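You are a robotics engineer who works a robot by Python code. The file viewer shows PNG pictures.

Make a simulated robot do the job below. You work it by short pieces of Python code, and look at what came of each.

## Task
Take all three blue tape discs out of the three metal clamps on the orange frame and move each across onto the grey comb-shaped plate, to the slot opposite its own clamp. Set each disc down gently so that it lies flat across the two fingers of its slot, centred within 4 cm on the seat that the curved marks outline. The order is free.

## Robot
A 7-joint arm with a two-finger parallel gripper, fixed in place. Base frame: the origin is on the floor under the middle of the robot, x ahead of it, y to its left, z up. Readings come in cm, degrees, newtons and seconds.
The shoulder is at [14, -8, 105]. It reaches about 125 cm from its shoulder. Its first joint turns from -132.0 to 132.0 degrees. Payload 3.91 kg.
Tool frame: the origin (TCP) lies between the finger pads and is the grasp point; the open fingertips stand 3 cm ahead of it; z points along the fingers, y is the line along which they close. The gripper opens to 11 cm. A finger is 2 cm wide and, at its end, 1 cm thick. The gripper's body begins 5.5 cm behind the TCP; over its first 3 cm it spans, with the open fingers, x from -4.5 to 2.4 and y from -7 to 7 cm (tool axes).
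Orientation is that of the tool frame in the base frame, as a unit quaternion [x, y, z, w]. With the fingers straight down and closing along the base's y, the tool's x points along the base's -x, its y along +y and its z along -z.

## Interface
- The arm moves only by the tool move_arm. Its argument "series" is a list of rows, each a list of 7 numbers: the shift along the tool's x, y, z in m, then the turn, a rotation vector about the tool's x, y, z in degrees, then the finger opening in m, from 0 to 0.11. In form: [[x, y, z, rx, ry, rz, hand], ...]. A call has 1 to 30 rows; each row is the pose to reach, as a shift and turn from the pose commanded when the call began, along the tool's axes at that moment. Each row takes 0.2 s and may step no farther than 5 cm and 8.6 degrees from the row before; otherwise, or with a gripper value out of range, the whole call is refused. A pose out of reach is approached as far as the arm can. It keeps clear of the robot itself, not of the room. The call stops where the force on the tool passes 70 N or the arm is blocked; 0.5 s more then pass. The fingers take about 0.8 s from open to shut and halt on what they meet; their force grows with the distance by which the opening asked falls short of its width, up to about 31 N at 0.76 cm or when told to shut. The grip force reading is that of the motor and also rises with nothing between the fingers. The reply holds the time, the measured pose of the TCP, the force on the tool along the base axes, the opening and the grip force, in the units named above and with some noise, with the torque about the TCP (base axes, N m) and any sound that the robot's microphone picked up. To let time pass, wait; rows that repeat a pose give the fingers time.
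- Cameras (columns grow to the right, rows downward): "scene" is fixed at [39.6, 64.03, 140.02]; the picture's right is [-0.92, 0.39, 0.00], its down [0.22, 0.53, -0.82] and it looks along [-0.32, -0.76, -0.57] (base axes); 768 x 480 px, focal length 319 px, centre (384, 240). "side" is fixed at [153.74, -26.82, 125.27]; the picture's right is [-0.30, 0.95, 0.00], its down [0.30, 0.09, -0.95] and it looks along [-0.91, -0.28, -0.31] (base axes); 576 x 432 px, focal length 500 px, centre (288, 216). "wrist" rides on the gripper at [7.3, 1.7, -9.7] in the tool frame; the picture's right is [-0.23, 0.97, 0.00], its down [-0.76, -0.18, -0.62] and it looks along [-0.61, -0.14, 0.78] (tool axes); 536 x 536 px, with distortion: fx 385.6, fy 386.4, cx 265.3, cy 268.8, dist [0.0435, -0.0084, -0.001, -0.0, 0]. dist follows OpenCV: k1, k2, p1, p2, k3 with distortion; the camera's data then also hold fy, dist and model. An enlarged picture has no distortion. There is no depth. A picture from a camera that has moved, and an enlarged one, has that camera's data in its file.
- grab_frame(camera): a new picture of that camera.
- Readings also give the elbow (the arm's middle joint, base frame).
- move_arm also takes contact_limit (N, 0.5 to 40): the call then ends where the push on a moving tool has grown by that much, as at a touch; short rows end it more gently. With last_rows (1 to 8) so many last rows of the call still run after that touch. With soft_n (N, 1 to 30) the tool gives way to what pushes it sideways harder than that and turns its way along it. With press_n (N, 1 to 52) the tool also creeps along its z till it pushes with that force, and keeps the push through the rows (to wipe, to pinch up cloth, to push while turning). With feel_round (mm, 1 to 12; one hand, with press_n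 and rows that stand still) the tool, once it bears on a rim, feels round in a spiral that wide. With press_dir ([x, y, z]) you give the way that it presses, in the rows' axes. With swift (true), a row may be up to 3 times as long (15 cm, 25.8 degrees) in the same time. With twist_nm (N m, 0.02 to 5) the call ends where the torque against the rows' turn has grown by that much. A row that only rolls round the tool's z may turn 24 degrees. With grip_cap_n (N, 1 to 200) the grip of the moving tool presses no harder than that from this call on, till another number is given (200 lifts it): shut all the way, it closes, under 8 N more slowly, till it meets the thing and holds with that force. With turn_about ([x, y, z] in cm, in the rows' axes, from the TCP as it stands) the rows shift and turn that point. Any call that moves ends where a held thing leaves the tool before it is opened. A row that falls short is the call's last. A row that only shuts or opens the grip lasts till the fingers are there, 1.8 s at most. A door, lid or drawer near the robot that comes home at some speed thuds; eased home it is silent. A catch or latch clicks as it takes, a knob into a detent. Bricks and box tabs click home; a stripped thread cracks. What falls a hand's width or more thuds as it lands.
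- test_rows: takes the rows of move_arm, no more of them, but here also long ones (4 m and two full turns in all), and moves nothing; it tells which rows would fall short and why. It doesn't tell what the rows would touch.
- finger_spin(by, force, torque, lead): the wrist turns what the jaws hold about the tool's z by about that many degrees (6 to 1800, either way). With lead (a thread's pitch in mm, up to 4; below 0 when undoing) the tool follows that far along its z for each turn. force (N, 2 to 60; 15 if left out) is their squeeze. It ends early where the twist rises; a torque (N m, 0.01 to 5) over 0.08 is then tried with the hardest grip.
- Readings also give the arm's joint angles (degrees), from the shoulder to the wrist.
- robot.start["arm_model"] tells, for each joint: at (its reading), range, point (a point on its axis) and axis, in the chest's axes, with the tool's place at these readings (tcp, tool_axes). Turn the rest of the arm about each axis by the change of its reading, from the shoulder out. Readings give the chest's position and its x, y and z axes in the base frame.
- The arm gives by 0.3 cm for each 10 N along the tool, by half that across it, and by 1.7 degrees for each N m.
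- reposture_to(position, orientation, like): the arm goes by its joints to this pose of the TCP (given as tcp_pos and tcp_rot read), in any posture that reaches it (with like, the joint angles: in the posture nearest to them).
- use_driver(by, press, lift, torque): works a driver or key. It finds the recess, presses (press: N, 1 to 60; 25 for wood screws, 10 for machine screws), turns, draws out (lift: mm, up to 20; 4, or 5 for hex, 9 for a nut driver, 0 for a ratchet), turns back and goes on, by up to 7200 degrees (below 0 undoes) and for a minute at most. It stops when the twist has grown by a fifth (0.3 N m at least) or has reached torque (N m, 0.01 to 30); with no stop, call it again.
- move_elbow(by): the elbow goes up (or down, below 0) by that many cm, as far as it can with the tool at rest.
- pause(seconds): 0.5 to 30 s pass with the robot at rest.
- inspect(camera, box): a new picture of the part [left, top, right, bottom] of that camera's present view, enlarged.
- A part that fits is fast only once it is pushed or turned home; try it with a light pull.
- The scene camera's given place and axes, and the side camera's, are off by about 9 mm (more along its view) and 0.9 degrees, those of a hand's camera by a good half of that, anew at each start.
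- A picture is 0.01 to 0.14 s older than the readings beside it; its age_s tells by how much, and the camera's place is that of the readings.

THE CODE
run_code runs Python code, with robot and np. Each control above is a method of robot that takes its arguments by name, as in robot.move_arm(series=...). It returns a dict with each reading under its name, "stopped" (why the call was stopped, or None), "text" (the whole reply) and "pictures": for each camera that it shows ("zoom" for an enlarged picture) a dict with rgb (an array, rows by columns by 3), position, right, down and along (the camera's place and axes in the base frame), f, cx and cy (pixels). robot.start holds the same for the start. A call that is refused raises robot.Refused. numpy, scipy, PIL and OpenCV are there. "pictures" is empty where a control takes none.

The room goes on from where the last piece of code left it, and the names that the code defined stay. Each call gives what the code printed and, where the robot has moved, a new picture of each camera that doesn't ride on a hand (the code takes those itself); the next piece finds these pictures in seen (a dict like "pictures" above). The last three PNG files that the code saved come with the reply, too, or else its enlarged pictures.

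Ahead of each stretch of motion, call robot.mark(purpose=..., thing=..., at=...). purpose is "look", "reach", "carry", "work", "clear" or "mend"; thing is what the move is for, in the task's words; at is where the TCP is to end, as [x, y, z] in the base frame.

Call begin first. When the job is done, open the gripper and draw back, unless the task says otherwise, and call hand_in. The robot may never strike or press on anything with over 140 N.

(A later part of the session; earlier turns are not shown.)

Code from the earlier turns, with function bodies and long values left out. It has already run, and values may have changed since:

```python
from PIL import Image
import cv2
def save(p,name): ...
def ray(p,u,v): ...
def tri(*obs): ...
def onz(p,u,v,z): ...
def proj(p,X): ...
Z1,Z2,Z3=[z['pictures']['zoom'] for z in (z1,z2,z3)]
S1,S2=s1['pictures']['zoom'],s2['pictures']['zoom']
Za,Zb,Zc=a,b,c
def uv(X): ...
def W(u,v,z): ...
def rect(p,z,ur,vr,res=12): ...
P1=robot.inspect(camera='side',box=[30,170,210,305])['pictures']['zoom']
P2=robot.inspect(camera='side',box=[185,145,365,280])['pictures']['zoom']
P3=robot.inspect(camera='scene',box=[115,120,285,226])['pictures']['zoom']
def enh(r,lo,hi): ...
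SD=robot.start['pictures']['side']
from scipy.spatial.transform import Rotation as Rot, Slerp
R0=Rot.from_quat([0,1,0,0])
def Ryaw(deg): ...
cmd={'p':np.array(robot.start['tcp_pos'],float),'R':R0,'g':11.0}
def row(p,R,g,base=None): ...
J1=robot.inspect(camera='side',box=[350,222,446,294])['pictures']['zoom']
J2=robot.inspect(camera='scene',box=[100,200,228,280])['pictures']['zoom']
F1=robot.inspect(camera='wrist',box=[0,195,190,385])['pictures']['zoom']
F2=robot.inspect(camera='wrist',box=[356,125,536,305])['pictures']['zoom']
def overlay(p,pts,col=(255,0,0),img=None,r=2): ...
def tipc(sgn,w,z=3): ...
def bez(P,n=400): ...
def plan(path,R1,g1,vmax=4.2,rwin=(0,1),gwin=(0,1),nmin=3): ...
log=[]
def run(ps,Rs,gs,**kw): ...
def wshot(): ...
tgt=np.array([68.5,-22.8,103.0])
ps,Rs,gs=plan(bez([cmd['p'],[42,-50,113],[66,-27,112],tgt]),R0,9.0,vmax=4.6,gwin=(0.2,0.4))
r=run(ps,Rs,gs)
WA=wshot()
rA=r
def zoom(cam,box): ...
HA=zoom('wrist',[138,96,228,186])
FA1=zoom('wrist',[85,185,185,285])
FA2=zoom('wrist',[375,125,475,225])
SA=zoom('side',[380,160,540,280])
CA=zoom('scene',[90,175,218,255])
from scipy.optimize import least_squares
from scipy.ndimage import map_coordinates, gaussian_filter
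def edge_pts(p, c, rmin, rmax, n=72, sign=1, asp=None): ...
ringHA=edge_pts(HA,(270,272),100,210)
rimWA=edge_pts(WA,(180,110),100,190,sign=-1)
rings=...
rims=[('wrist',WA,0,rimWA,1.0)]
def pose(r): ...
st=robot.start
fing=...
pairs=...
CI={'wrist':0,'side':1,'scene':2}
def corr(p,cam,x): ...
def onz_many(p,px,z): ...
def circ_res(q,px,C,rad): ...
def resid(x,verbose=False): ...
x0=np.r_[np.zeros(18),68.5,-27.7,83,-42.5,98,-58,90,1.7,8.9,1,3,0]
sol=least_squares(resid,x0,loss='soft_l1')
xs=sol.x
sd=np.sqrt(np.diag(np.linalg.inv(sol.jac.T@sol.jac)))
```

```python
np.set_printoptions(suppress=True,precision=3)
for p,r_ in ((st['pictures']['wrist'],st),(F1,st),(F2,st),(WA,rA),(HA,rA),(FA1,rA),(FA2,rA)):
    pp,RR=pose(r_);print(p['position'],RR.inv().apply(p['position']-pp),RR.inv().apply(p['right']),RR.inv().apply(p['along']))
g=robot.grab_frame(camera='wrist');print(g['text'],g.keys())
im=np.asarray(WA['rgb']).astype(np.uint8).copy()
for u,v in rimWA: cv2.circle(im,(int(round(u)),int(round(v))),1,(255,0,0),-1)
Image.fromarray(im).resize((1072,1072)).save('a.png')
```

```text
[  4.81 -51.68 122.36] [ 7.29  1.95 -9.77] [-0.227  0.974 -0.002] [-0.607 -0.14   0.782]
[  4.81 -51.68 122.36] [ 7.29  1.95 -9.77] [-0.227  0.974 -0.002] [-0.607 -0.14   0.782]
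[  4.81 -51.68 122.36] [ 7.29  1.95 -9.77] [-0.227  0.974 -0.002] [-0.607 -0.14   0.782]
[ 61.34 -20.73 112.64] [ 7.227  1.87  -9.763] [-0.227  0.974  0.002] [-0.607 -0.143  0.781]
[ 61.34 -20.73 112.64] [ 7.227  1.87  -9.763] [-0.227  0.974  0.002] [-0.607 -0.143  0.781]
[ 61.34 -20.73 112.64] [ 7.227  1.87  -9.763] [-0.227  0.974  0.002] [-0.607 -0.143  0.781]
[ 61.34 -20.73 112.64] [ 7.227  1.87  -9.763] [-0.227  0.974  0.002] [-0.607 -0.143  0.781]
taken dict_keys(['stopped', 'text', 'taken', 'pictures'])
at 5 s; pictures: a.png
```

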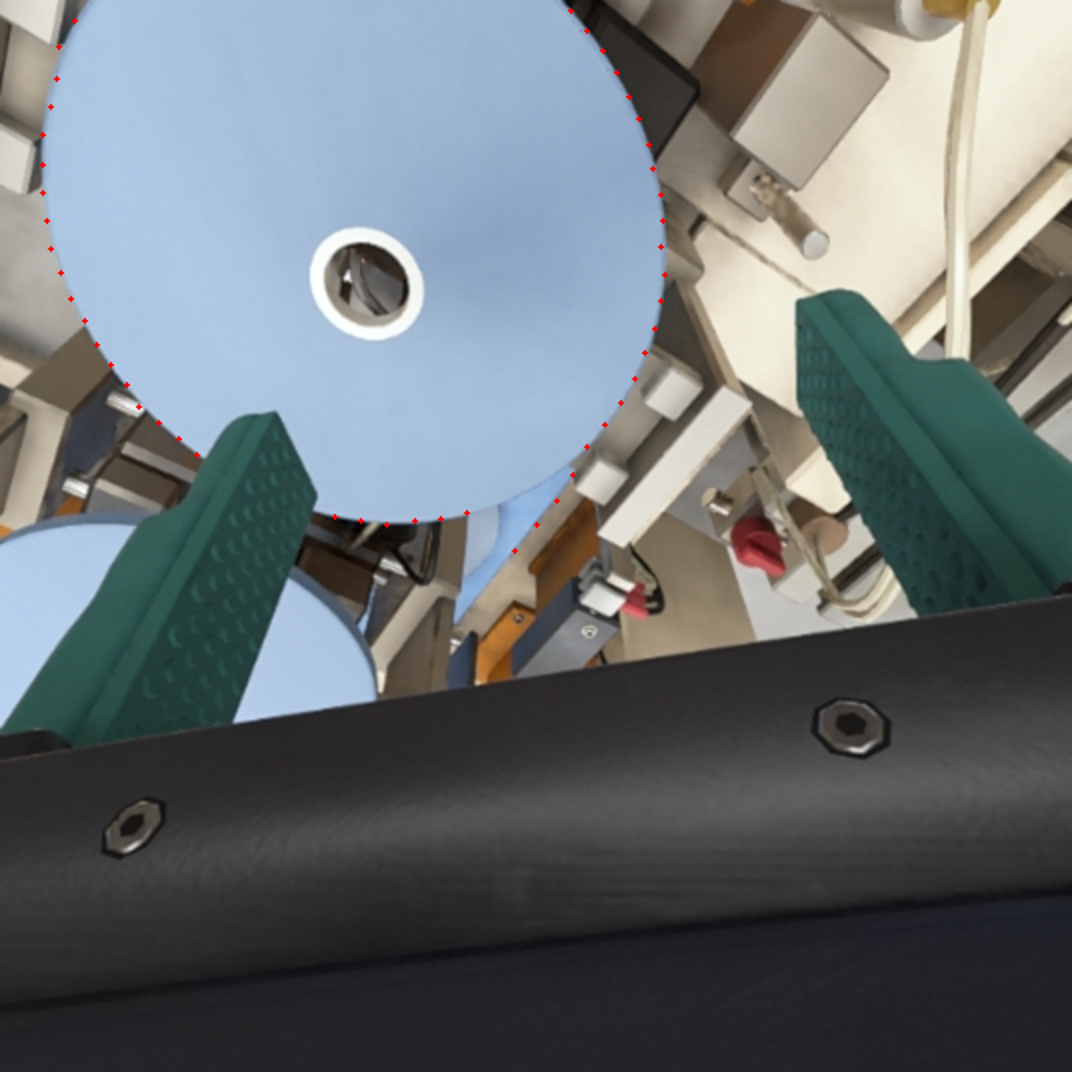

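```python
w0=st['pictures']['wrist']
def camM(p):
    M=np.stack([p['right'],p['down'],p['along']],1);u_,_,vt=np.linalg.svd(M);return u_@vt
Mt=R0.inv().as_matrix()@camM(w0);ct=np.array([7.25,1.91,-9.78])
def tpose(p):
    RR=Rot.from_matrix(camM(p)@Mt.T);return np.array(p['position'])-RR.apply(ct),RR
fing=[(c,p,(tpose(w0) if w==11 else tpose(WA)),w,sg,x_,px,s) for c,p,_,w,sg,x_,px,s in fing]
def clean(cam,p,px,C,rad,th=2.0):
    e=circ_res(corr(p,cam,xs),px,C,rad);return px[np.abs(e-np.median(e))<th]
def Cd(i): return np.r_[xs[18+2*i:20+2*i],xs[24]]
rims=[('wrist',WA,0,clean('wrist',WA,rimWA,Cd(0),xs[26]),0.7)]
def refit(v=True):
    global xs
    sol=least_squares(resid,xs,loss='soft_l1');xs=sol.x;resid(xs,v)
    sd=np.sqrt(np.diag(np.linalg.inv(sol.jac.T@sol.jac)))
    print(xs[:18].reshape(3,6));print(xs[18:]);print(sd[18:])
refit()
print(tpose(WA)[0],(tpose(WA)[1]*R0.inv()).as_rotvec(degrees=True))
q=corr(HA,'wrist',xs)
print('hole radius',[np.linalg.norm(onz(q,u,v,xs[24])-Cd(0)).round(3) for u,v in((142,255),(398,290),(250,148),(288,402))])
for a_,b_ in pairs:
    X,e=tri((corr(a_[0],'side',xs),*a_[1:]),(corr(b_[0],'scene',xs),*b_[1:]));print(X,e,uv(X))
```

```text
wrist 0 72 0.08 0.5
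side 0 72 -0.07 0.22
side 1 72 -0.1 0.24
side 2 72 -0.09 0.28
scene 0 72 -0.05 0.41
scene 1 72 -0.1 0.35
scene 2 72 -0.2 0.42
wrist 0 40 0.08 0.76
f wrist [0.438 1.333]
f wrist [-0.225  1.153]
f wrist [ 0.723 -0.084]
f wrist [-0.597  1.648]
f wrist [ 0.118 -1.957]
f wrist [ 2.056 -0.249]
f wrist [-1.686 -0.676]
f wrist [-2.34  -6.232]
f side [0.43  0.299]
f side [-0.457  0.529]
f scene [ 2.857 -1.347]
f scene [-0.201 -0.335]
f side [ 0.29  -1.263]
f side [-0.774 -0.586]
f scene [0.646 0.641]
f scene [-0.181 -0.078]
[[-0.385  0.297  0.426 -0.038  0.268 -0.247]
 [-0.153  0.366 -0.292  0.12   0.224  0.038]
 [ 0.275  0.242 -1.51  -0.141 -0.46  -0.487]]
[ 68.979 -27.81   83.724 -42.35   98.878 -57.219  89.858   1.658   8.781
   0.999   2.997   0.127]
[0.045 0.04  0.108 0.114 0.17  0.208 0.112 0.008 0.043 0.014 0.097 0.034]
[ 68.586 -22.676 102.864] [-0.036 -0.022 -0.235]
hole radius [np.float64(1.262), np.float64(1.264), np.float64(1.274), np.float64(1.298)]
[ 59.35 -89.96  91.83] [0.07, 0.07] [-48.98  17.6   91.83]
[ 45.82 -76.48  91.68] [0.07, 0.07] [-49.2   -1.49  91.68]
[ 72.15 -98.57  91.35] [0.0, 0.0] [-45.87  32.71  91.35]
[ 65.8  -91.59  91.52] [0.05, 0.05] [-45.51  23.28  91.52]
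[ 57.23 -83.55  91.34] [0.01, 0.01] [-46.01  11.54  91.34]
[ 51.5  -77.42  91.51] [0.02, 0.02] [-45.81   3.15  91.51]
[ 42.54 -68.61  91.43] [0.06, 0.06] [-46.04  -9.41  91.43]
[ 36.56 -62.51  91.41] [0.01, 0.01] [-46.04 -17.95  91.41]
[ 18.55 -75.42 128.86] [0.01, 0.01] [-67.93 -21.34 128.86]
at 5 s; pictures: none, as the robot has not moved
```

```python
tgt=np.array([68.93,-22.93,94.5])
r=run(*plan([cmd['p'],tgt],R0,9.0,vmax=2.5))
WB=wshot();print(tpose(WB)[0],(tpose(WB)[1]*R0.inv()).as_rotvec(degrees=True))
def hole_obs(Wp,i,half=60):
    c=proj(corr(Wp,'wrist',xs),Cd(i))[0]
    H=zoom('wrist',[c[0]-half,c[1]-half,c[0]+half,c[1]+half])
    q=corr(H,'wrist',xs);c2=proj(q,Cd(i))[0];rad=np.linalg.norm(proj(q,Cd(i)+[0,xs[25],0])[0]-c2)
    px=edge_pts(H,c2,rad*0.6,rad*1.4)
    f=least_squares(lambda y:circ_res(q,px,np.r_[y[:2],xs[24]],y[2]),np.r_[Cd(i)[:2],xs[25]],loss='cauchy').x
    px=px[np.abs(circ_res(q,px,np.r_[f[:2],xs[24]],f[2]))<2]
    qw=corr(Wp,'wrist',xs)
    pr=edge_pts(Wp,c,70,340,n=120,sign=-1)
    f2=least_squares(lambda y:circ_res(qw,pr,np.r_[y[:2],xs[24]],y[2]),np.r_[f[:2],xs[26]],loss='cauchy').x
    pr=pr[np.abs(circ_res(qw,pr,np.r_[f2[:2],xs[24]],f2[2]))<1.8]
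    print('ring',f,len(px),'rim',f2,len(pr))
    return H,px,pr,f
HB,px,pr,f=hole_obs(WB,0)
rings.append(('wrist',HB,0,px,1.5));rims.append(('wrist',WB,0,pr,0.7));refit(False)
SB=zoom('side',[395,215,515,305]);CB=zoom('scene',[110,195,238,275])
save(WB,'a.png');save(SB,'b.png');save(CB,'c.png')
pp,RR=tpose(WB);print('hole in tool',RR.inv().apply(Cd(0)-pp))
```

```text
6 rows; cmd [ 68.93 -22.93  94.5 ]
clock: 7.0
tcp_pos: [68.77, -22.85, 94.22]
tcp_rot: [0.002, 1.0, 0.002, 0.0]
ft_force: [-0.1, 0.1, 0.3]
ft_torque: [-0.03, -0.03, 0.02]
gripper_width: 9.08
grasp_force: 0.1
joint angles: [40.3, 25.1, 29.6, 122.9, -20.4, 36.8, 3.7]
elbow: [35.72, -23.15, 152.27]
joints allow a turn about the tool's z of: [250.0, -220.0]
chest position: [13.99, -0.09, 104.97]
chest axes: [[1.0, 0.0, -0.0001], [0.0, 1.0, 0.0001], [0.0001, -0.0001, 1.0]]
[ 68.755 -22.937  94.198] [-0.072  0.111 -0.195]
ring [ 68.904 -27.865   1.673] 15 rim [ 68.814 -27.893   8.848] 44
[[-0.286  0.415  0.523  0.482 -0.067 -0.397]
 [-0.043  0.365 -0.101  0.144  0.182  0.076]
 [ 0.136  0.314 -1.367 -0.077 -0.404 -0.483]]
[ 68.883 -27.839  83.601 -42.35   98.722 -57.206  89.863   1.656   8.774
   0.991   2.991   0.102]
[0.029 0.026 0.096 0.096 0.153 0.179 0.109 0.006 0.032 0.013 0.098 0.024]
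hole in tool [-0.153 -4.896  4.341]
at 7 s; pictures: scene, side, a.png, b.png, c.png
```

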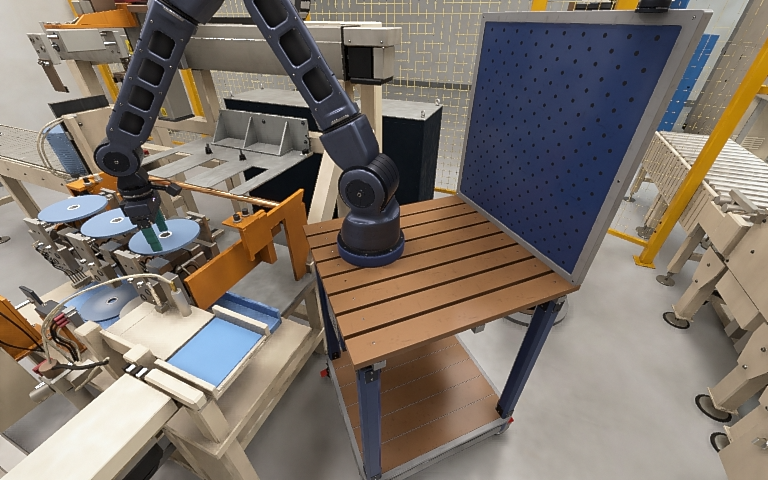

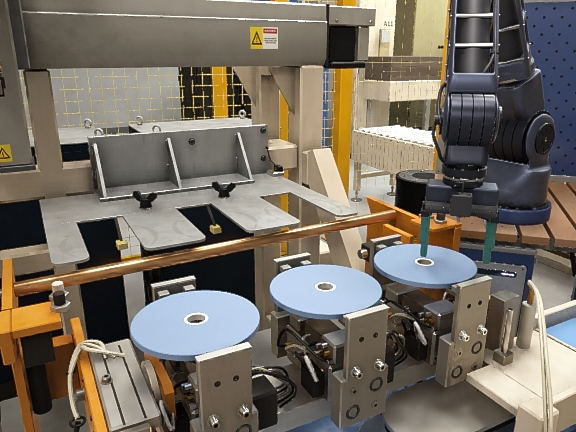

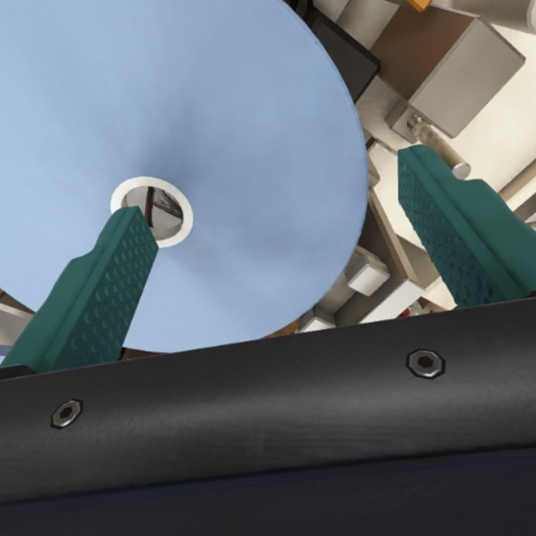

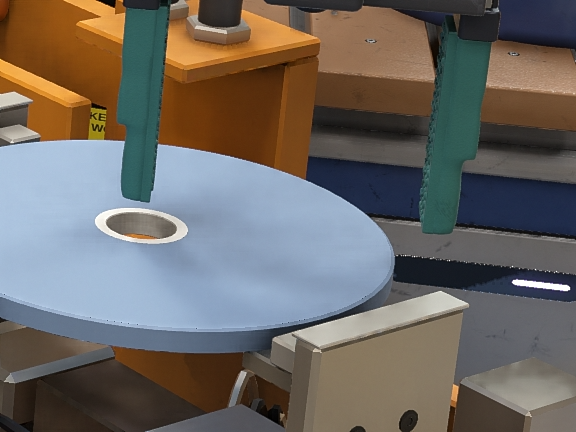

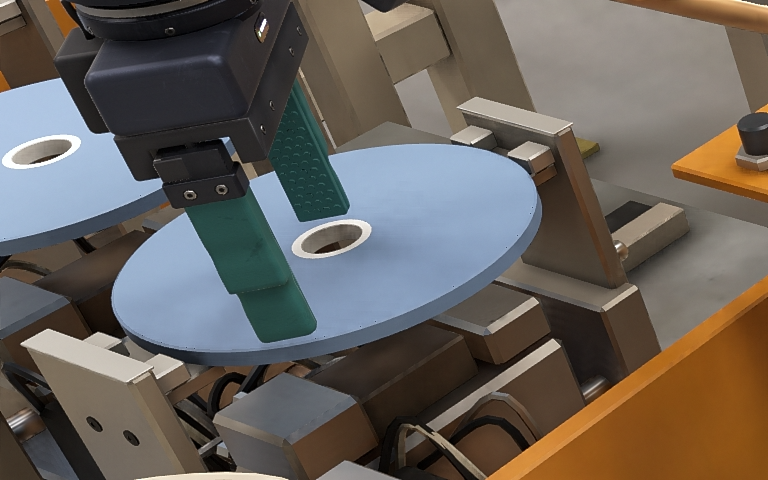

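```python
fing+= [('scene',CB,tpose(WB),9.05,-1,-1,(300,222),1.5),('scene',CB,tpose(WB),9.05,-1,1,(349,213.5),1.5),('side',SB,tpose(WB),9.05,-1,-1,(150,202.5),1.5),('side',SB,tpose(WB),9.05,1,-1,(422,233),1.5)]
refit(True)
pp,RR=tpose(WB);print('hole in tool',RR.inv().apply(Cd(0)-pp))
q=corr(HB,'wrist',xs);a=np.linspace(0,2*np.pi,40)
im=overlay(q,Cd(0)+xs[25]*np.c_[np.cos(a),np.sin(a),0*a])
im=overlay(q,pp+RR.apply(tipc(-1,9.1,4.34)),(255,255,0),im,3)
im=overlay(q,pp+RR.apply(tipc(-1,9.1,3)),(0,255,255),im,3)
Image.fromarray(im).save('a.png')
```

```text
wrist 0 72 0.44 0.97
side 0 72 -0.07 0.23
side 1 72 -0.1 0.26
side 2 72 -0.13 0.29
scene 0 72 -0.06 0.41
scene 1 72 -0.09 0.36
scene 2 72 -0.19 0.43
wrist 0 15 -0.46 0.96
wrist 0 40 0.29 0.89
wrist 0 44 0.38 1.5
f wrist [0.491 0.629]
f wrist [-0.664  0.86 ]
f wrist [ 0.585 -0.245]
f wrist [0.026 2.104]
f wrist [ 0.217 -3.217]
f wrist [ 1.411 -0.704]
f wrist [-2.829 -0.87 ]
f wrist [-2.241 -5.38 ]
f side [1.027 1.295]
f side [0.034 1.588]
f scene [ 1.227 -0.52 ]
f scene [-1.94   0.517]
f side [ 0.044 -1.241]
f side [-0.84  -0.427]
f scene [0.925 0.924]
f scene [-0.036  0.234]
f scene [-0.726 -0.439]
f scene [-1.377 -0.657]
f side [-0.254 -0.781]
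f side [ 0.088 -0.529]
[[-0.292  0.424  0.497  0.494 -0.046 -0.413]
 [ 0.021  0.318  0.01   0.134  0.166  0.064]
 [ 0.045  0.262 -1.364 -0.098 -0.375 -0.473]]
[ 68.865 -27.83   83.572 -42.32   98.673 -57.152  89.907   1.654   8.764
   0.994   2.992   0.11 ]
[0.021 0.023 0.084 0.091 0.134 0.173 0.103 0.006 0.03  0.013 0.098 0.021]
hole in tool [-0.135 -4.887  4.297]
at 7 s; pictures: a.png
```

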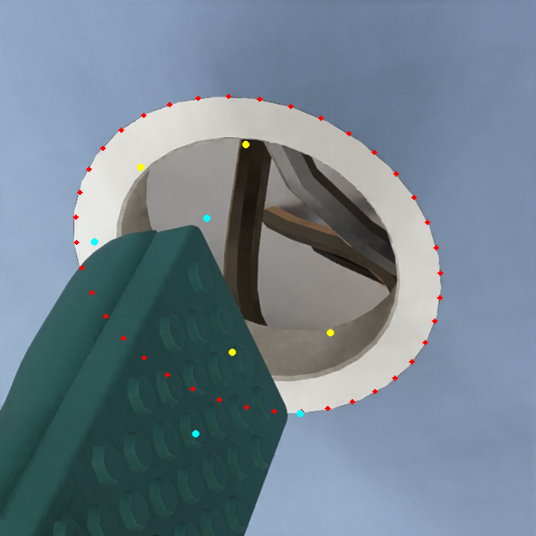

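```python
p=cmd['p']+[0.12,0.08,0]
ps=np.array([p-[0,0,d] for d in (0.4,0.85,1.3,1.75,2.2,2.65,3.1)])
r=run(ps,[R0]*7,[9.0]*7,contact_limit=5)
WC=wshot();pp,RR=tpose(WC);print(pp,'hole in tool',RR.inv().apply(Cd(0)-pp))
SB2=zoom('side',[395,215,515,305]);CB2=zoom('scene',[110,195,238,275])
save(WC,'a.png');save(SB2,'b.png');save(CB2,'c.png')
```

```text
7 rows; cmd [ 69.05 -22.85  91.4 ]
clock: 8.8
tcp_pos: [68.96, -22.78, 91.27]
tcp_rot: [0.002, 1.0, 0.002, 0.0]
ft_force: [0.5, -0.1, 0.0]
ft_torque: [0.01, 0.03, -0.02]
gripper_width: 9.08
grasp_force: 0.1
joint angles: [38.2, 27.8, 27.4, 123.2, -22.6, 33.9, 5.7]
elbow: [37.82, -24.0, 151.09]
joints allow a turn about the tool's z of: [250.0, -220.0]
chest position: [13.98, -0.09, 104.97]
chest axes: [[1.0, 0.0, 0.0], [0.0, 1.0, 0.0001], [0.0, -0.0001, 1.0]]
[ 69.096 -22.815  91.337] hole in tool [ 0.211 -5.014  1.433]
at 9 s; pictures: scene, side, a.png, b.png, c.png
```

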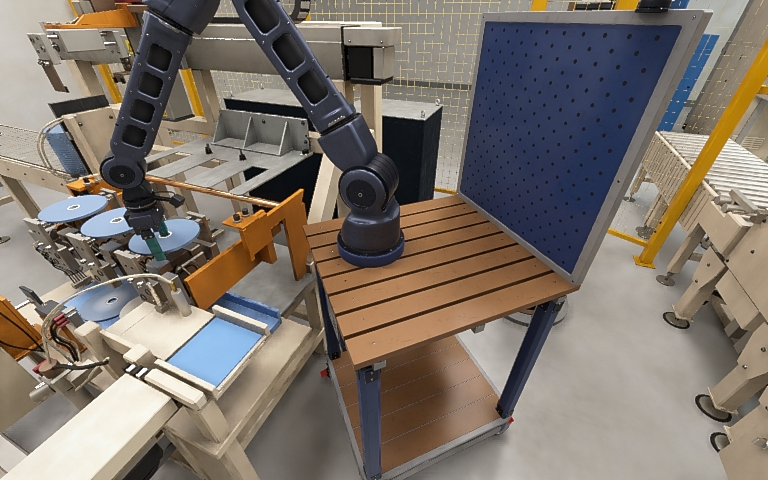

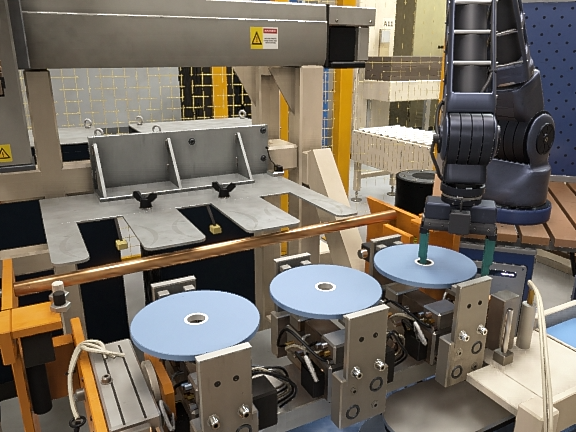

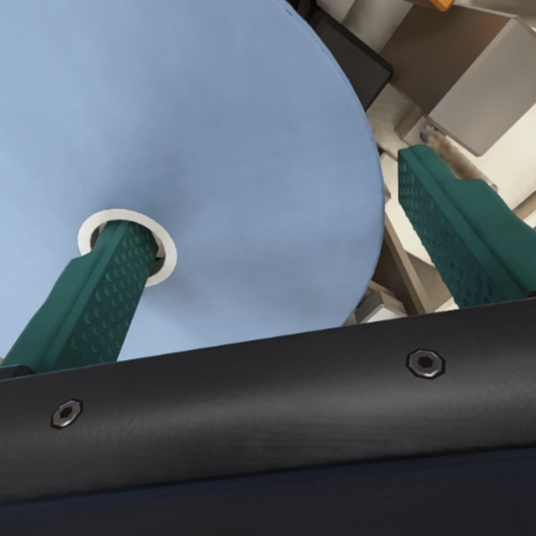

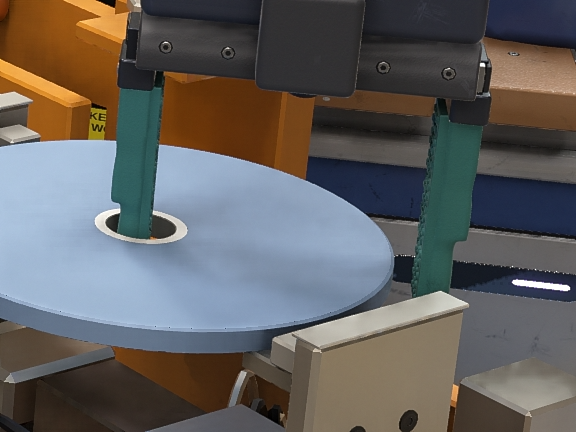

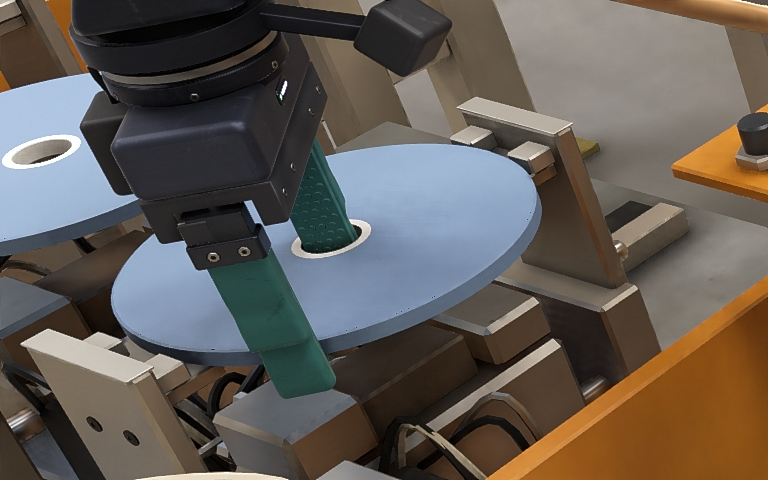

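```python
p=cmd['p']+[-0.12,-0.2,-0.1]
r=run(np.array([p]*4),[R0]*4,[8.2,7.0,7.0,7.0])
WD=wshot();save(WD,'a.png');print(tpose(WD)[0])
zp=91.45
ur=(-50,-18);vr=(-28,42)
r1=rect(corr(P1,'side',xs),zp,ur,vr);r2=rect(corr(P2,'side',xs),zp,ur,vr);r3=rect(corr(P3,'scene',xs),zp,ur,vr)
rr_=np.where(r1.sum(2,keepdims=True)>0,r1,r2)
Image.fromarray(np.vstack([enh(rr_,120,210),enh(r3,110,190)])).save('b.png')
```

```text
4 rows; cmd [ 68.93 -23.05  91.3 ]
clock: 9.9
tcp_pos: [68.91, -22.94, 91.27]
tcp_rot: [0.002, 1.0, 0.002, 0.001]
ft_force: [1.0, 0.5, 2.6]
mean force: [1.18, 0.6, 2.83]
ft_torque: [-0.1, 0.07, -0.03]
gripper_width: 7.9
grasp_force: 28.2
joint angles: [38.4, 27.7, 27.4, 123.3, -22.6, 33.8, 5.5]
elbow: [37.74, -23.88, 150.73]
joints allow a turn about the tool's z of: [250.0, -220.0]
chest position: [13.98, -0.09, 104.97]
chest axes: [[1.0, 0.0, 0.0], [0.0, 1.0, 0.0], [0.0, 0.0, 1.0]]
[ 68.889 -23.047  91.245]
at 10 s; pictures: scene, side, a.png, b.png
```

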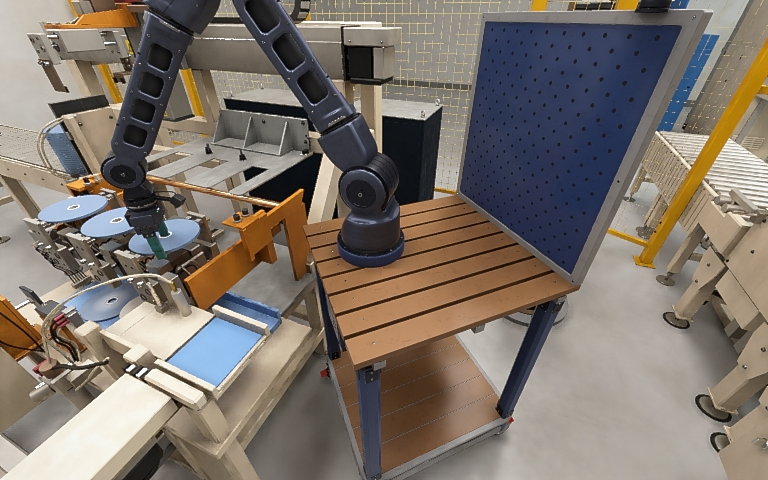

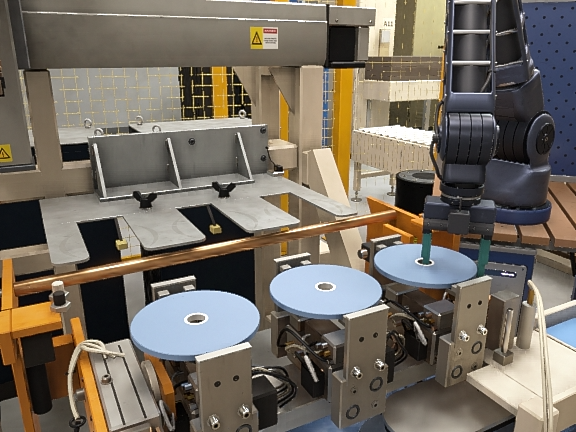

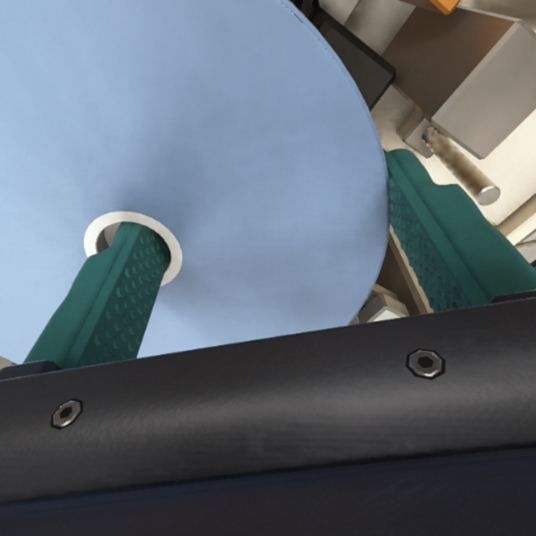

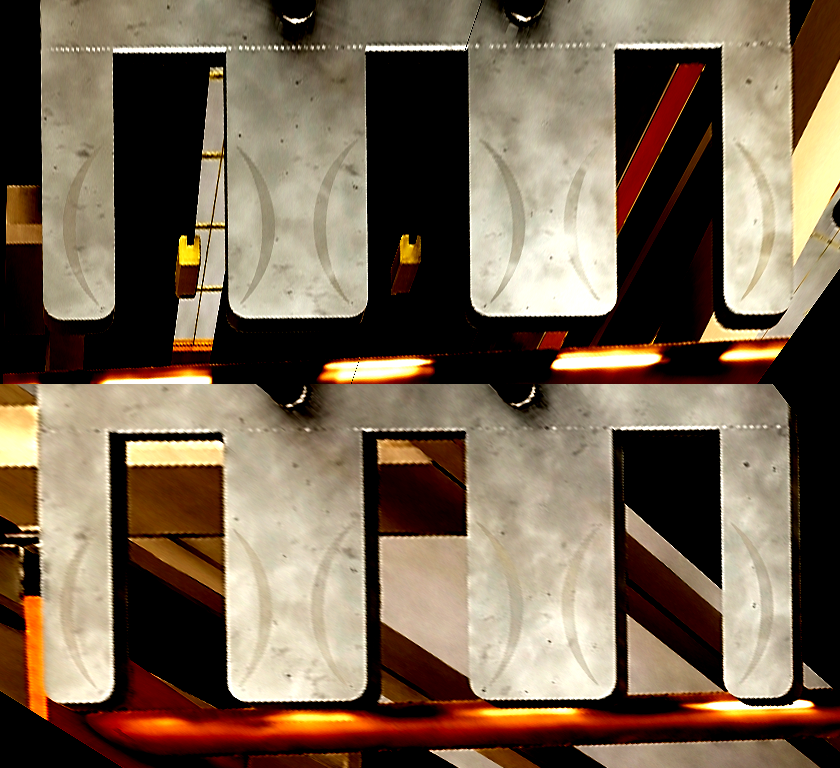

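```python
seats=[W(-31.6,-13.7,zp),W(-31.5,7.15,zp),W(-31.4,28.0,zp)]
print(seats)
for n,a_,b_ in(('bolt',(SA,220,189),(S2,461,423)),('bracket corner',(SA,111,214),(S2,409,447)),('jaw top',(J1,310,85),(J2,633,95))):
    X,e=tri((corr(a_[0],'side',xs),*a_[1:]),(corr(b_[0],'scene',xs),*b_[1:]));print(n,X,e,uv(X))
Rp=Ryaw(-45)
def place_tcp(i,h=0): return seats[i]+Rp.apply([0,4.78,0])+[0,0,1.1+1.35+h]
robot.mark(purpose='carry',thing='blue tape disc from the near clamp to its slot on the comb plate',at=[float(v) for v in place_tcp(0)])
r=run(*plan([cmd['p'],cmd['p']+[0,0,4.5]],R0,7.0,vmax=1.4))
WE=wshot();save(WE,'a.png');save(zoom('side',[360,195,500,300]),'b.png')
```

```text
[array([ 49.844, -55.439,  91.45 ]), array([ 64.512, -70.258,  91.45 ]), array([ 79.18 , -85.076,  91.45 ])]
bolt [ 49.33 -25.57  93.24] [0.1, 0.1] [-11.06 -35.39  93.24]
bracket corner [ 53.72 -30.61  91.05] [1.73, 1.73] [-11.45 -28.72  91.05]
jaw top [ 58.46 -32.83  90.78] [0.26, 0.26] [ -9.62 -23.81  90.78]
5 rows; cmd [ 68.93 -23.05  95.8 ]
clock: 11.6
tcp_pos: [68.96, -22.88, 95.65]
tcp_rot: [0.002, 1.0, 0.003, 0.0]
ft_force: [0.1, 0.0, -1.3]
ft_torque: [0.07, 0.0, 0.0]
gripper_width: 7.9
grasp_force: 28.2
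joint angles: [41.6, 24.2, 31.1, 122.3, -19.6, 38.4, 3.0]
elbow: [34.83, -23.11, 152.47]
joints allow a turn about the tool's z of: [250.0, -220.0]
chest position: [13.99, -0.09, 104.97]
chest axes: [[1.0, 0.0, -0.0001], [0.0, 1.0, 0.0001], [0.0001, -0.0001, 1.0]]
at 12 s; pictures: scene, side, a.png, b.png
```

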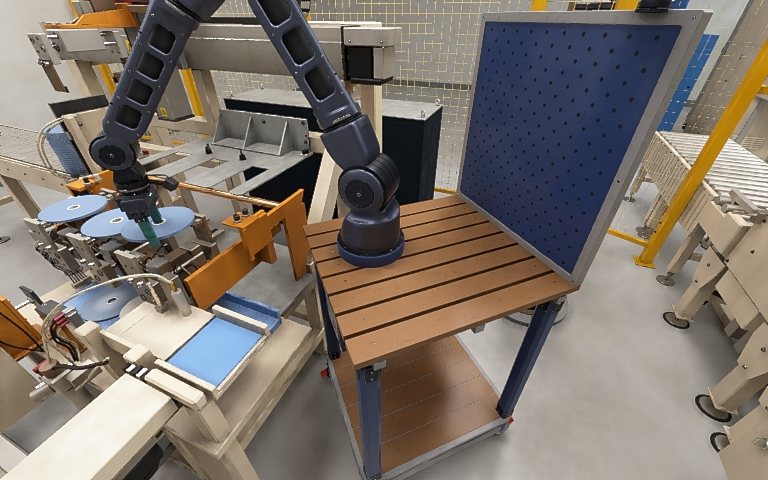

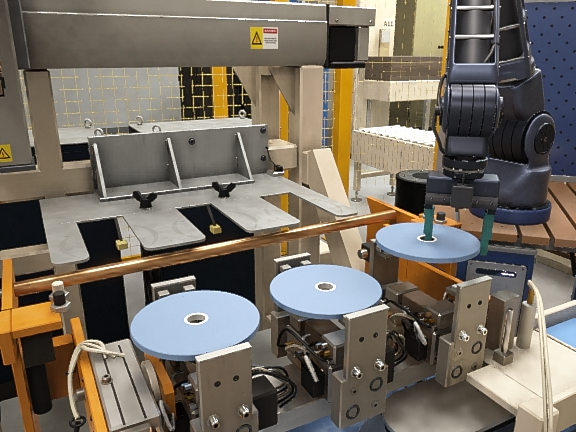

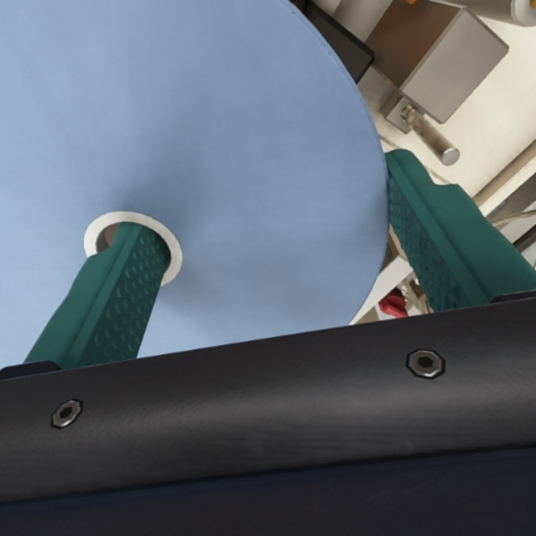

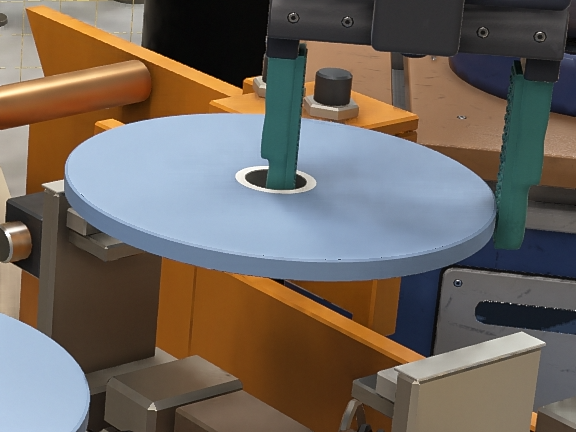

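```python
def arc(p0,p1,h0,h1,f0=0.1,f1=0.1):
    p0=np.array(p0,float);p1=np.array(p1,float);d=p1-p0;d[2]=0
    return bez([p0,p0+f0*d+[0,0,h0],p1-f1*d+[0,0,h1],p1])
r=run(*plan(arc(cmd['p'],place_tcp(0,1.6),4,4),Rp,7.0,vmax=4.0,rwin=(0.05,0.85)))
WF=wshot();pp,RR=tpose(WF);print(pp,(RR*Rp.inv()).as_rotvec(degrees=True))
SF=zoom('side',[250,160,370,250]);CF=zoom('scene',[180,130,308,210])
save(WF,'a.png');save(SF,'b.png');save(CF,'c.png')
```

```text
13 rows; cmd [ 53.224 -52.059  95.5  ]
clock: 14.6
tcp_pos: [53.32, -51.85, 95.48]
tcp_rot: [0.383, 0.924, -0.002, 0.001]
ft_force: [0.5, -1.1, -1.8]
ft_torque: [0.06, -0.07, -0.05]
gripper_width: 7.9
grasp_force: 27.6
joint angles: [61.9, 23.7, 16.3, 120.0, -11.0, 37.4, 6.9]
elbow: [27.3, -30.03, 152.79]
joints allow a turn about the tool's z of: [230.0, -230.0]
chest position: [13.99, -0.09, 104.97]
chest axes: [[1.0, 0.0, -0.0001], [0.0, 1.0, 0.0001], [0.0001, -0.0001, 1.0]]
[ 53.079 -51.954  95.318] [-0.276  0.044  0.002]
at 15 s; pictures: scene, side, a.png, b.png, c.png
```

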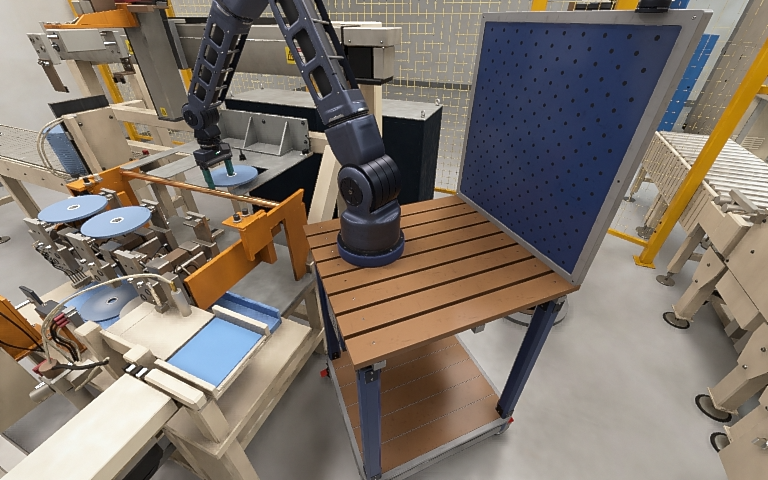

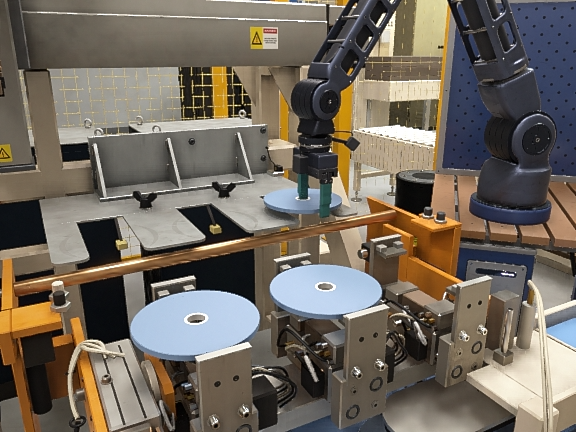

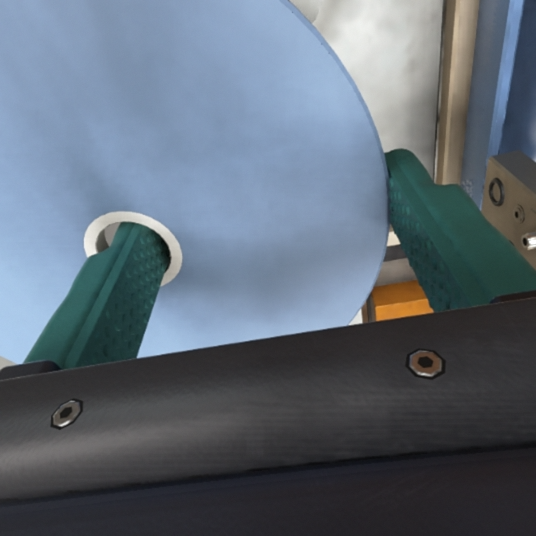

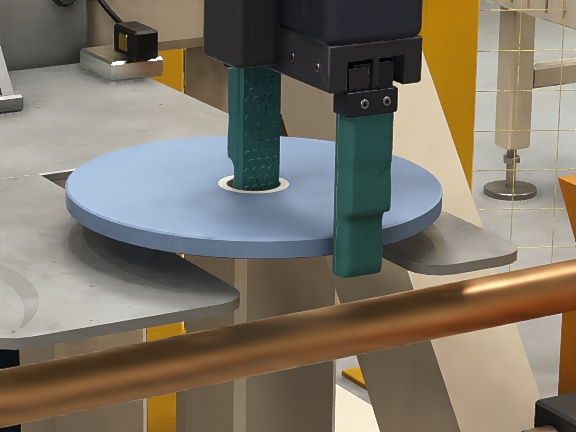

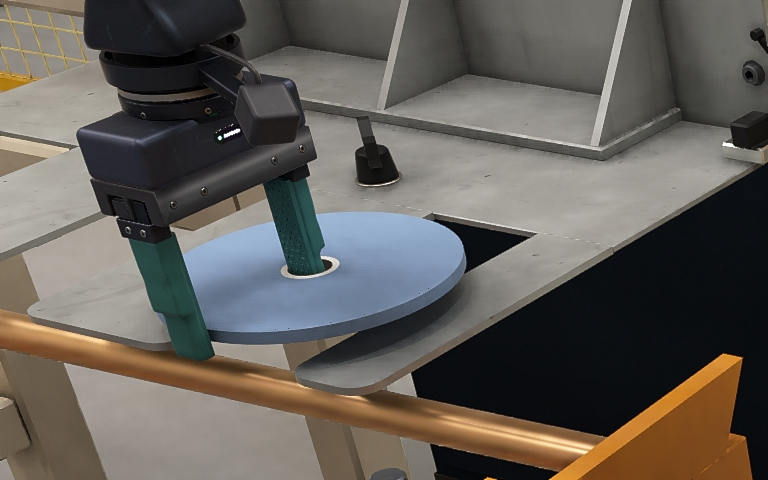

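```python
X,e=tri((corr(SF,'side',xs),253,184),(corr(CF,'scene',xs),310,267.5));print(X,e,uv(X),'expected',pp+RR.apply([0,-4.78,1.35]))
assert np.linalg.norm((X-seats[0])[:2])<0.8
p=cmd['p'].copy()
ds=[0.35,0.7,1.0,1.2,1.35,1.5,1.62,1.74,1.86,1.98,2.1]
r=run(np.array([p-[0,0,d] for d in ds]),[Rp]*len(ds),[7.0]*len(ds),contact_limit=3)
WG=wshot();print(tpose(WG)[0])
save(WG,'a.png');save(zoom('side',[250,160,370,250]),'b.png');save(zoom('scene',[180,130,308,210]),'c.png')
```

```text
[ 49.86 -55.44  94.04] [0.01, 0.01] [-31.59 -13.69  94.04] expected [ 49.698 -55.341  93.987]
11 rows; cmd [ 53.14 -52.07  93.78]
clock: 17.1
tcp_pos: [53.14, -52.07, 93.78]
tcp_rot: [0.383, 0.924, 0.0, 0.001]
ft_force: [-0.3, 0.6, -1.3]
ft_torque: [0.07, -0.06, -0.01]
gripper_width: 7.9
grasp_force: 28.0
joint angles: [61.5, 25.1, 15.7, 120.4, -11.3, 35.8, 7.1]
elbow: [27.9, -31.09, 152.36]
joints allow a turn about the tool's z of: [230.0, -230.0]
chest position: [13.99, -0.09, 104.97]
chest axes: [[1.0, 0.0, -0.0001], [0.0, 1.0, 0.0001], [0.0001, -0.0001, 1.0]]
stopped in row 10: the force on the tool changed by as much as was asked; the commanded pose now lies on the row's line, as far along as the tool got
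[ 53.082 -51.854  93.628]
at 17 s; pictures: scene, side, a.png, b.png, c.png
```

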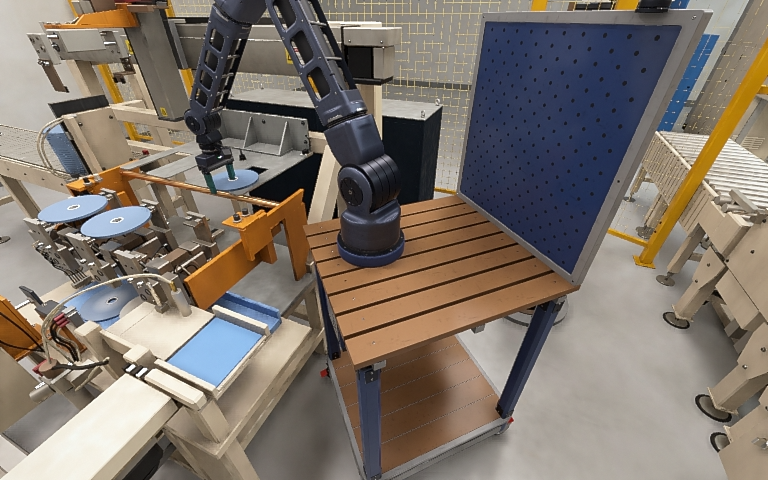

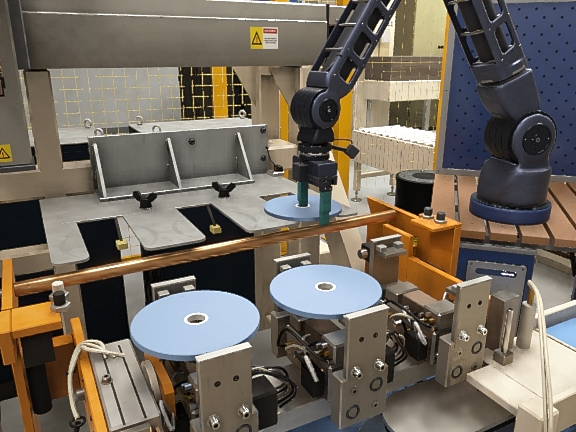

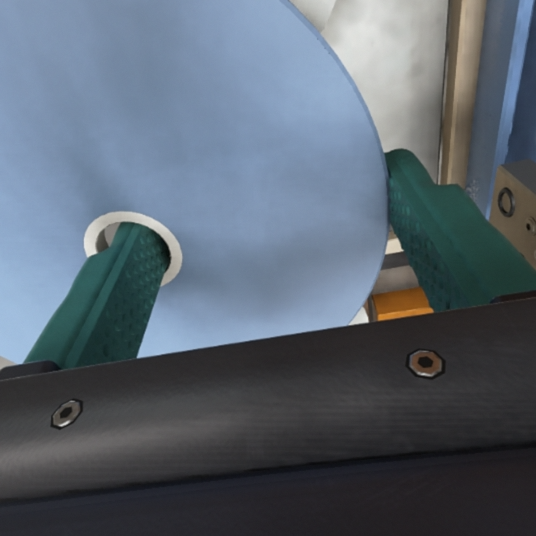

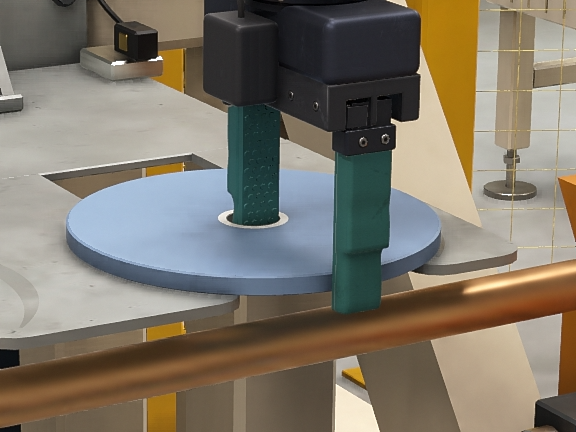

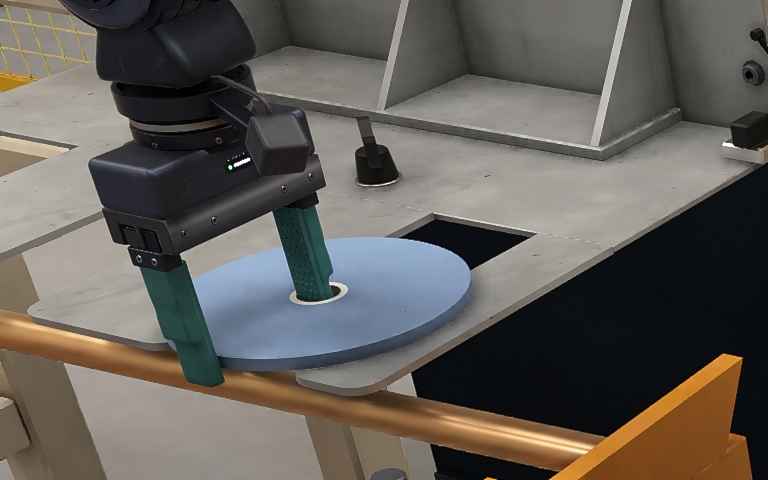

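```python
cmd.update(p=np.array([p[0],p[1],93.72]),R=Rp)
robot.mark(purpose='clear',thing='blue tape disc on the near slot',at=[float(v) for v in cmd['p']+[0,0,4]])
r=run(np.array([cmd['p']]),[Rp],[8.7])
assert 8.4<r['gripper_width']<9.0
r=run(*plan([cmd['p'],cmd['p']+[0,0,4.0]],Rp,8.7,vmax=1.5))
WH=wshot();print(tpose(WH)[0])
save(WH,'a.png');save(zoom('side',[250,160,370,250]),'b.png')
```

```text
1 rows; cmd [ 53.224 -52.059  93.72 ]
clock: 17.9
tcp_pos: [53.16, -52.09, 93.76]
tcp_rot: [0.383, 0.924, 0.0, 0.001]
ft_force: [-0.3, -0.7, 0.3]
mean force: [0.27, 0.19, -0.07]
ft_torque: [-0.01, -0.01, -0.01]
gripper_width: 8.71
grasp_force: 0.0
joint angles: [61.5, 25.2, 15.7, 120.4, -11.3, 35.7, 7.1]
elbow: [27.9, -31.09, 152.36]
joints allow a turn about the tool's z of: [230.0, -230.0]
chest position: [13.98, -0.09, 104.97]
chest axes: [[1.0, 0.0, 0.0], [0.0, 1.0, 0.0001], [0.0, -0.0001, 1.0]]
4 rows; cmd [ 53.224 -52.059  97.72 ]
clock: 19.2
tcp_pos: [53.29, -51.74, 97.64]
tcp_rot: [0.383, 0.924, 0.0, 0.001]
ft_force: [-0.1, -0.1, 0.0]
ft_torque: [-0.02, 0.01, 0.0]
gripper_width: 8.71
grasp_force: 0.0
joint angles: [62.2, 21.8, 16.4, 119.5, -9.5, 39.8, 5.5]
elbow: [26.23, -28.79, 153.81]
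joints allow a turn about the tool's z of: [230.0, -230.0]
chest position: [13.98, -0.09, 104.97]
chest axes: [[1.0, 0.0, 0.0], [0.0, 1.0, 0.0001], [0.0, -0.0001, 1.0]]
[ 53.003 -51.815  97.553]
at 19 s; pictures: scene, side, a.png, b.png
```

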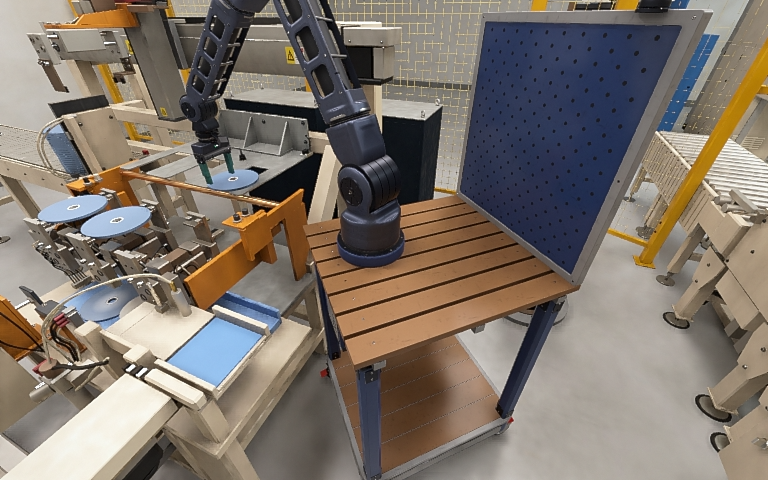

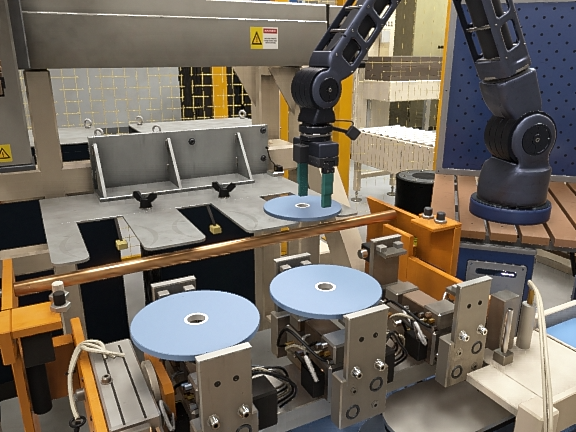

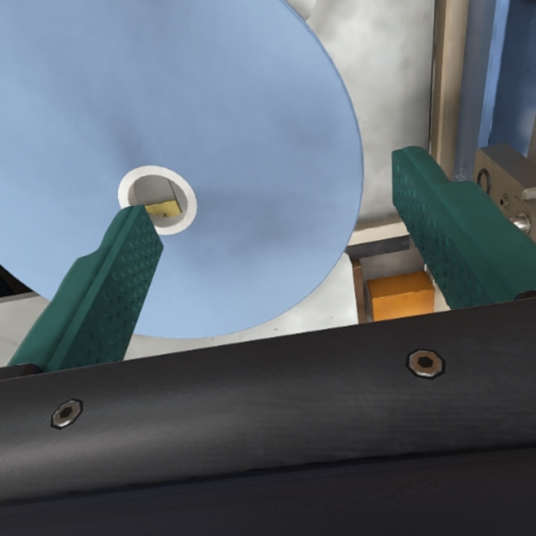

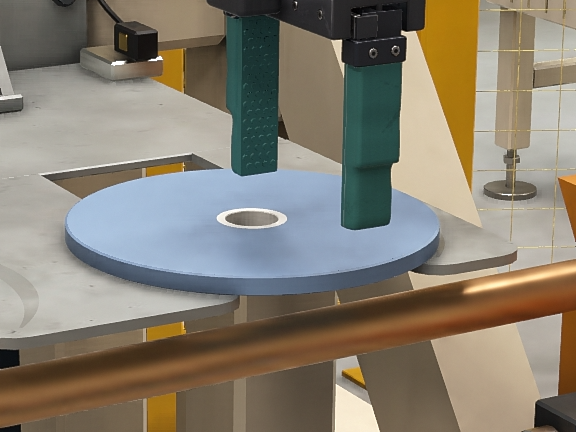

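```python
def ring_pts(p,c,rmin,rmax,n=90):
    im=np.asarray(p['rgb']).astype(float);bl=gaussian_filter(im[...,2]-im[...,0],0.7);lum=gaussian_filter(im[...,0],0.7);out=[]
    for a in np.linspace(0,2*np.pi,n,endpoint=False):
        r=np.arange(rmin,rmax,0.25);x=c[0]+r*np.cos(a);y=c[1]+r*np.sin(a)
        ok=(x>1)&(y>1)&(x<im.shape[1]-2)&(y<im.shape[0]-2);x,y=x[ok],y[ok]
        if len(x)<40: continue
        b=map_coordinates(bl,[y,x],order=1);l=map_coordinates(lum,[y,x],order=1)
        idx=np.where((l>160)&(b<12))[0]
        if not len(idx) or idx[-1]>len(x)-26: continue
        i=idx[-1]
        if b[i+24]<30 or l[i+24]<90: continue
        g=np.abs(np.gradient(l));lo=max(i-8,0);j=lo+np.argmax(g[lo:i+9]);out.append((x[j],y[j]))
    return np.array(out)
def hole_tool(Wp,i,H=None):
    qw=corr(Wp,'wrist',xs);c=proj(qw,Cd(i))[0]
    if H is None: H=zoom('wrist',[c[0]-60,c[1]-60,c[0]+60,c[1]+60])
    q=corr(H,'wrist',xs);c2=proj(q,Cd(i))[0]
    px=ring_pts(H,c2,90,260);pr=edge_pts(Wp,c,70,340,n=120,sign=-1)
    f=least_squares(lambda y:np.r_[circ_res(q,px,y,xs[25])/2,circ_res(qw,pr,y,xs[26])],Cd(i),loss='cauchy').x
    pp,RR=tpose(Wp);return RR.inv().apply(f-pp),f,len(px)
print('reference, first disc',hole_tool(WB,0,HB))
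tgt=Cd(1)+[0.03,4.93,4.6]
robot.mark(purpose='reach',thing='blue tape disc in the middle clamp',at=[float(tgt[0]),float(tgt[1]),91.3])
r=run(*plan(arc(cmd['p'],tgt,2.5,6,0.2,0.08),R0,9.0,vmax=4.3,rwin=(0.05,0.85),gwin=(0.2,0.21)))
WI=wshot();print(hole_tool(WI,1))
SI=zoom('side',[290,235,410,325]);CI_=zoom('scene',[60,180,188,260])
save(WI,'a.png');save(SI,'b.png');save(CI_,'c.png')
```

```text
reference, first disc (array([-0.128, -4.885,  4.275]), array([ 68.858, -27.828,  89.929]), 65)
13 rows; cmd [ 83.602 -37.39   94.507]
clock: 22.3
tcp_pos: [83.43, -37.31, 94.32]
tcp_rot: [0.002, 1.0, -0.001, -0.001]
ft_force: [0.4, -0.1, -0.1]
ft_torque: [-0.01, -0.03, 0.02]
gripper_width: 9.02
grasp_force: 0.2
joint angles: [41.5, 39.4, 26.3, 96.4, -22.0, 49.4, -5.7]
elbow: [43.25, -31.27, 143.96]
joints allow a turn about the tool's z of: [240.0, -190.0]
chest position: [13.99, -0.09, 104.97]
chest axes: [[1.0, 0.0, -0.0001], [0.0, 1.0, 0.0001], [0.0001, -0.0001, 1.0]]
(array([-0.131, -4.871,  4.395]), array([ 83.505, -42.246,  89.861]), 64)
at 22 s; pictures: scene, side, a.png, b.png, c.png
```

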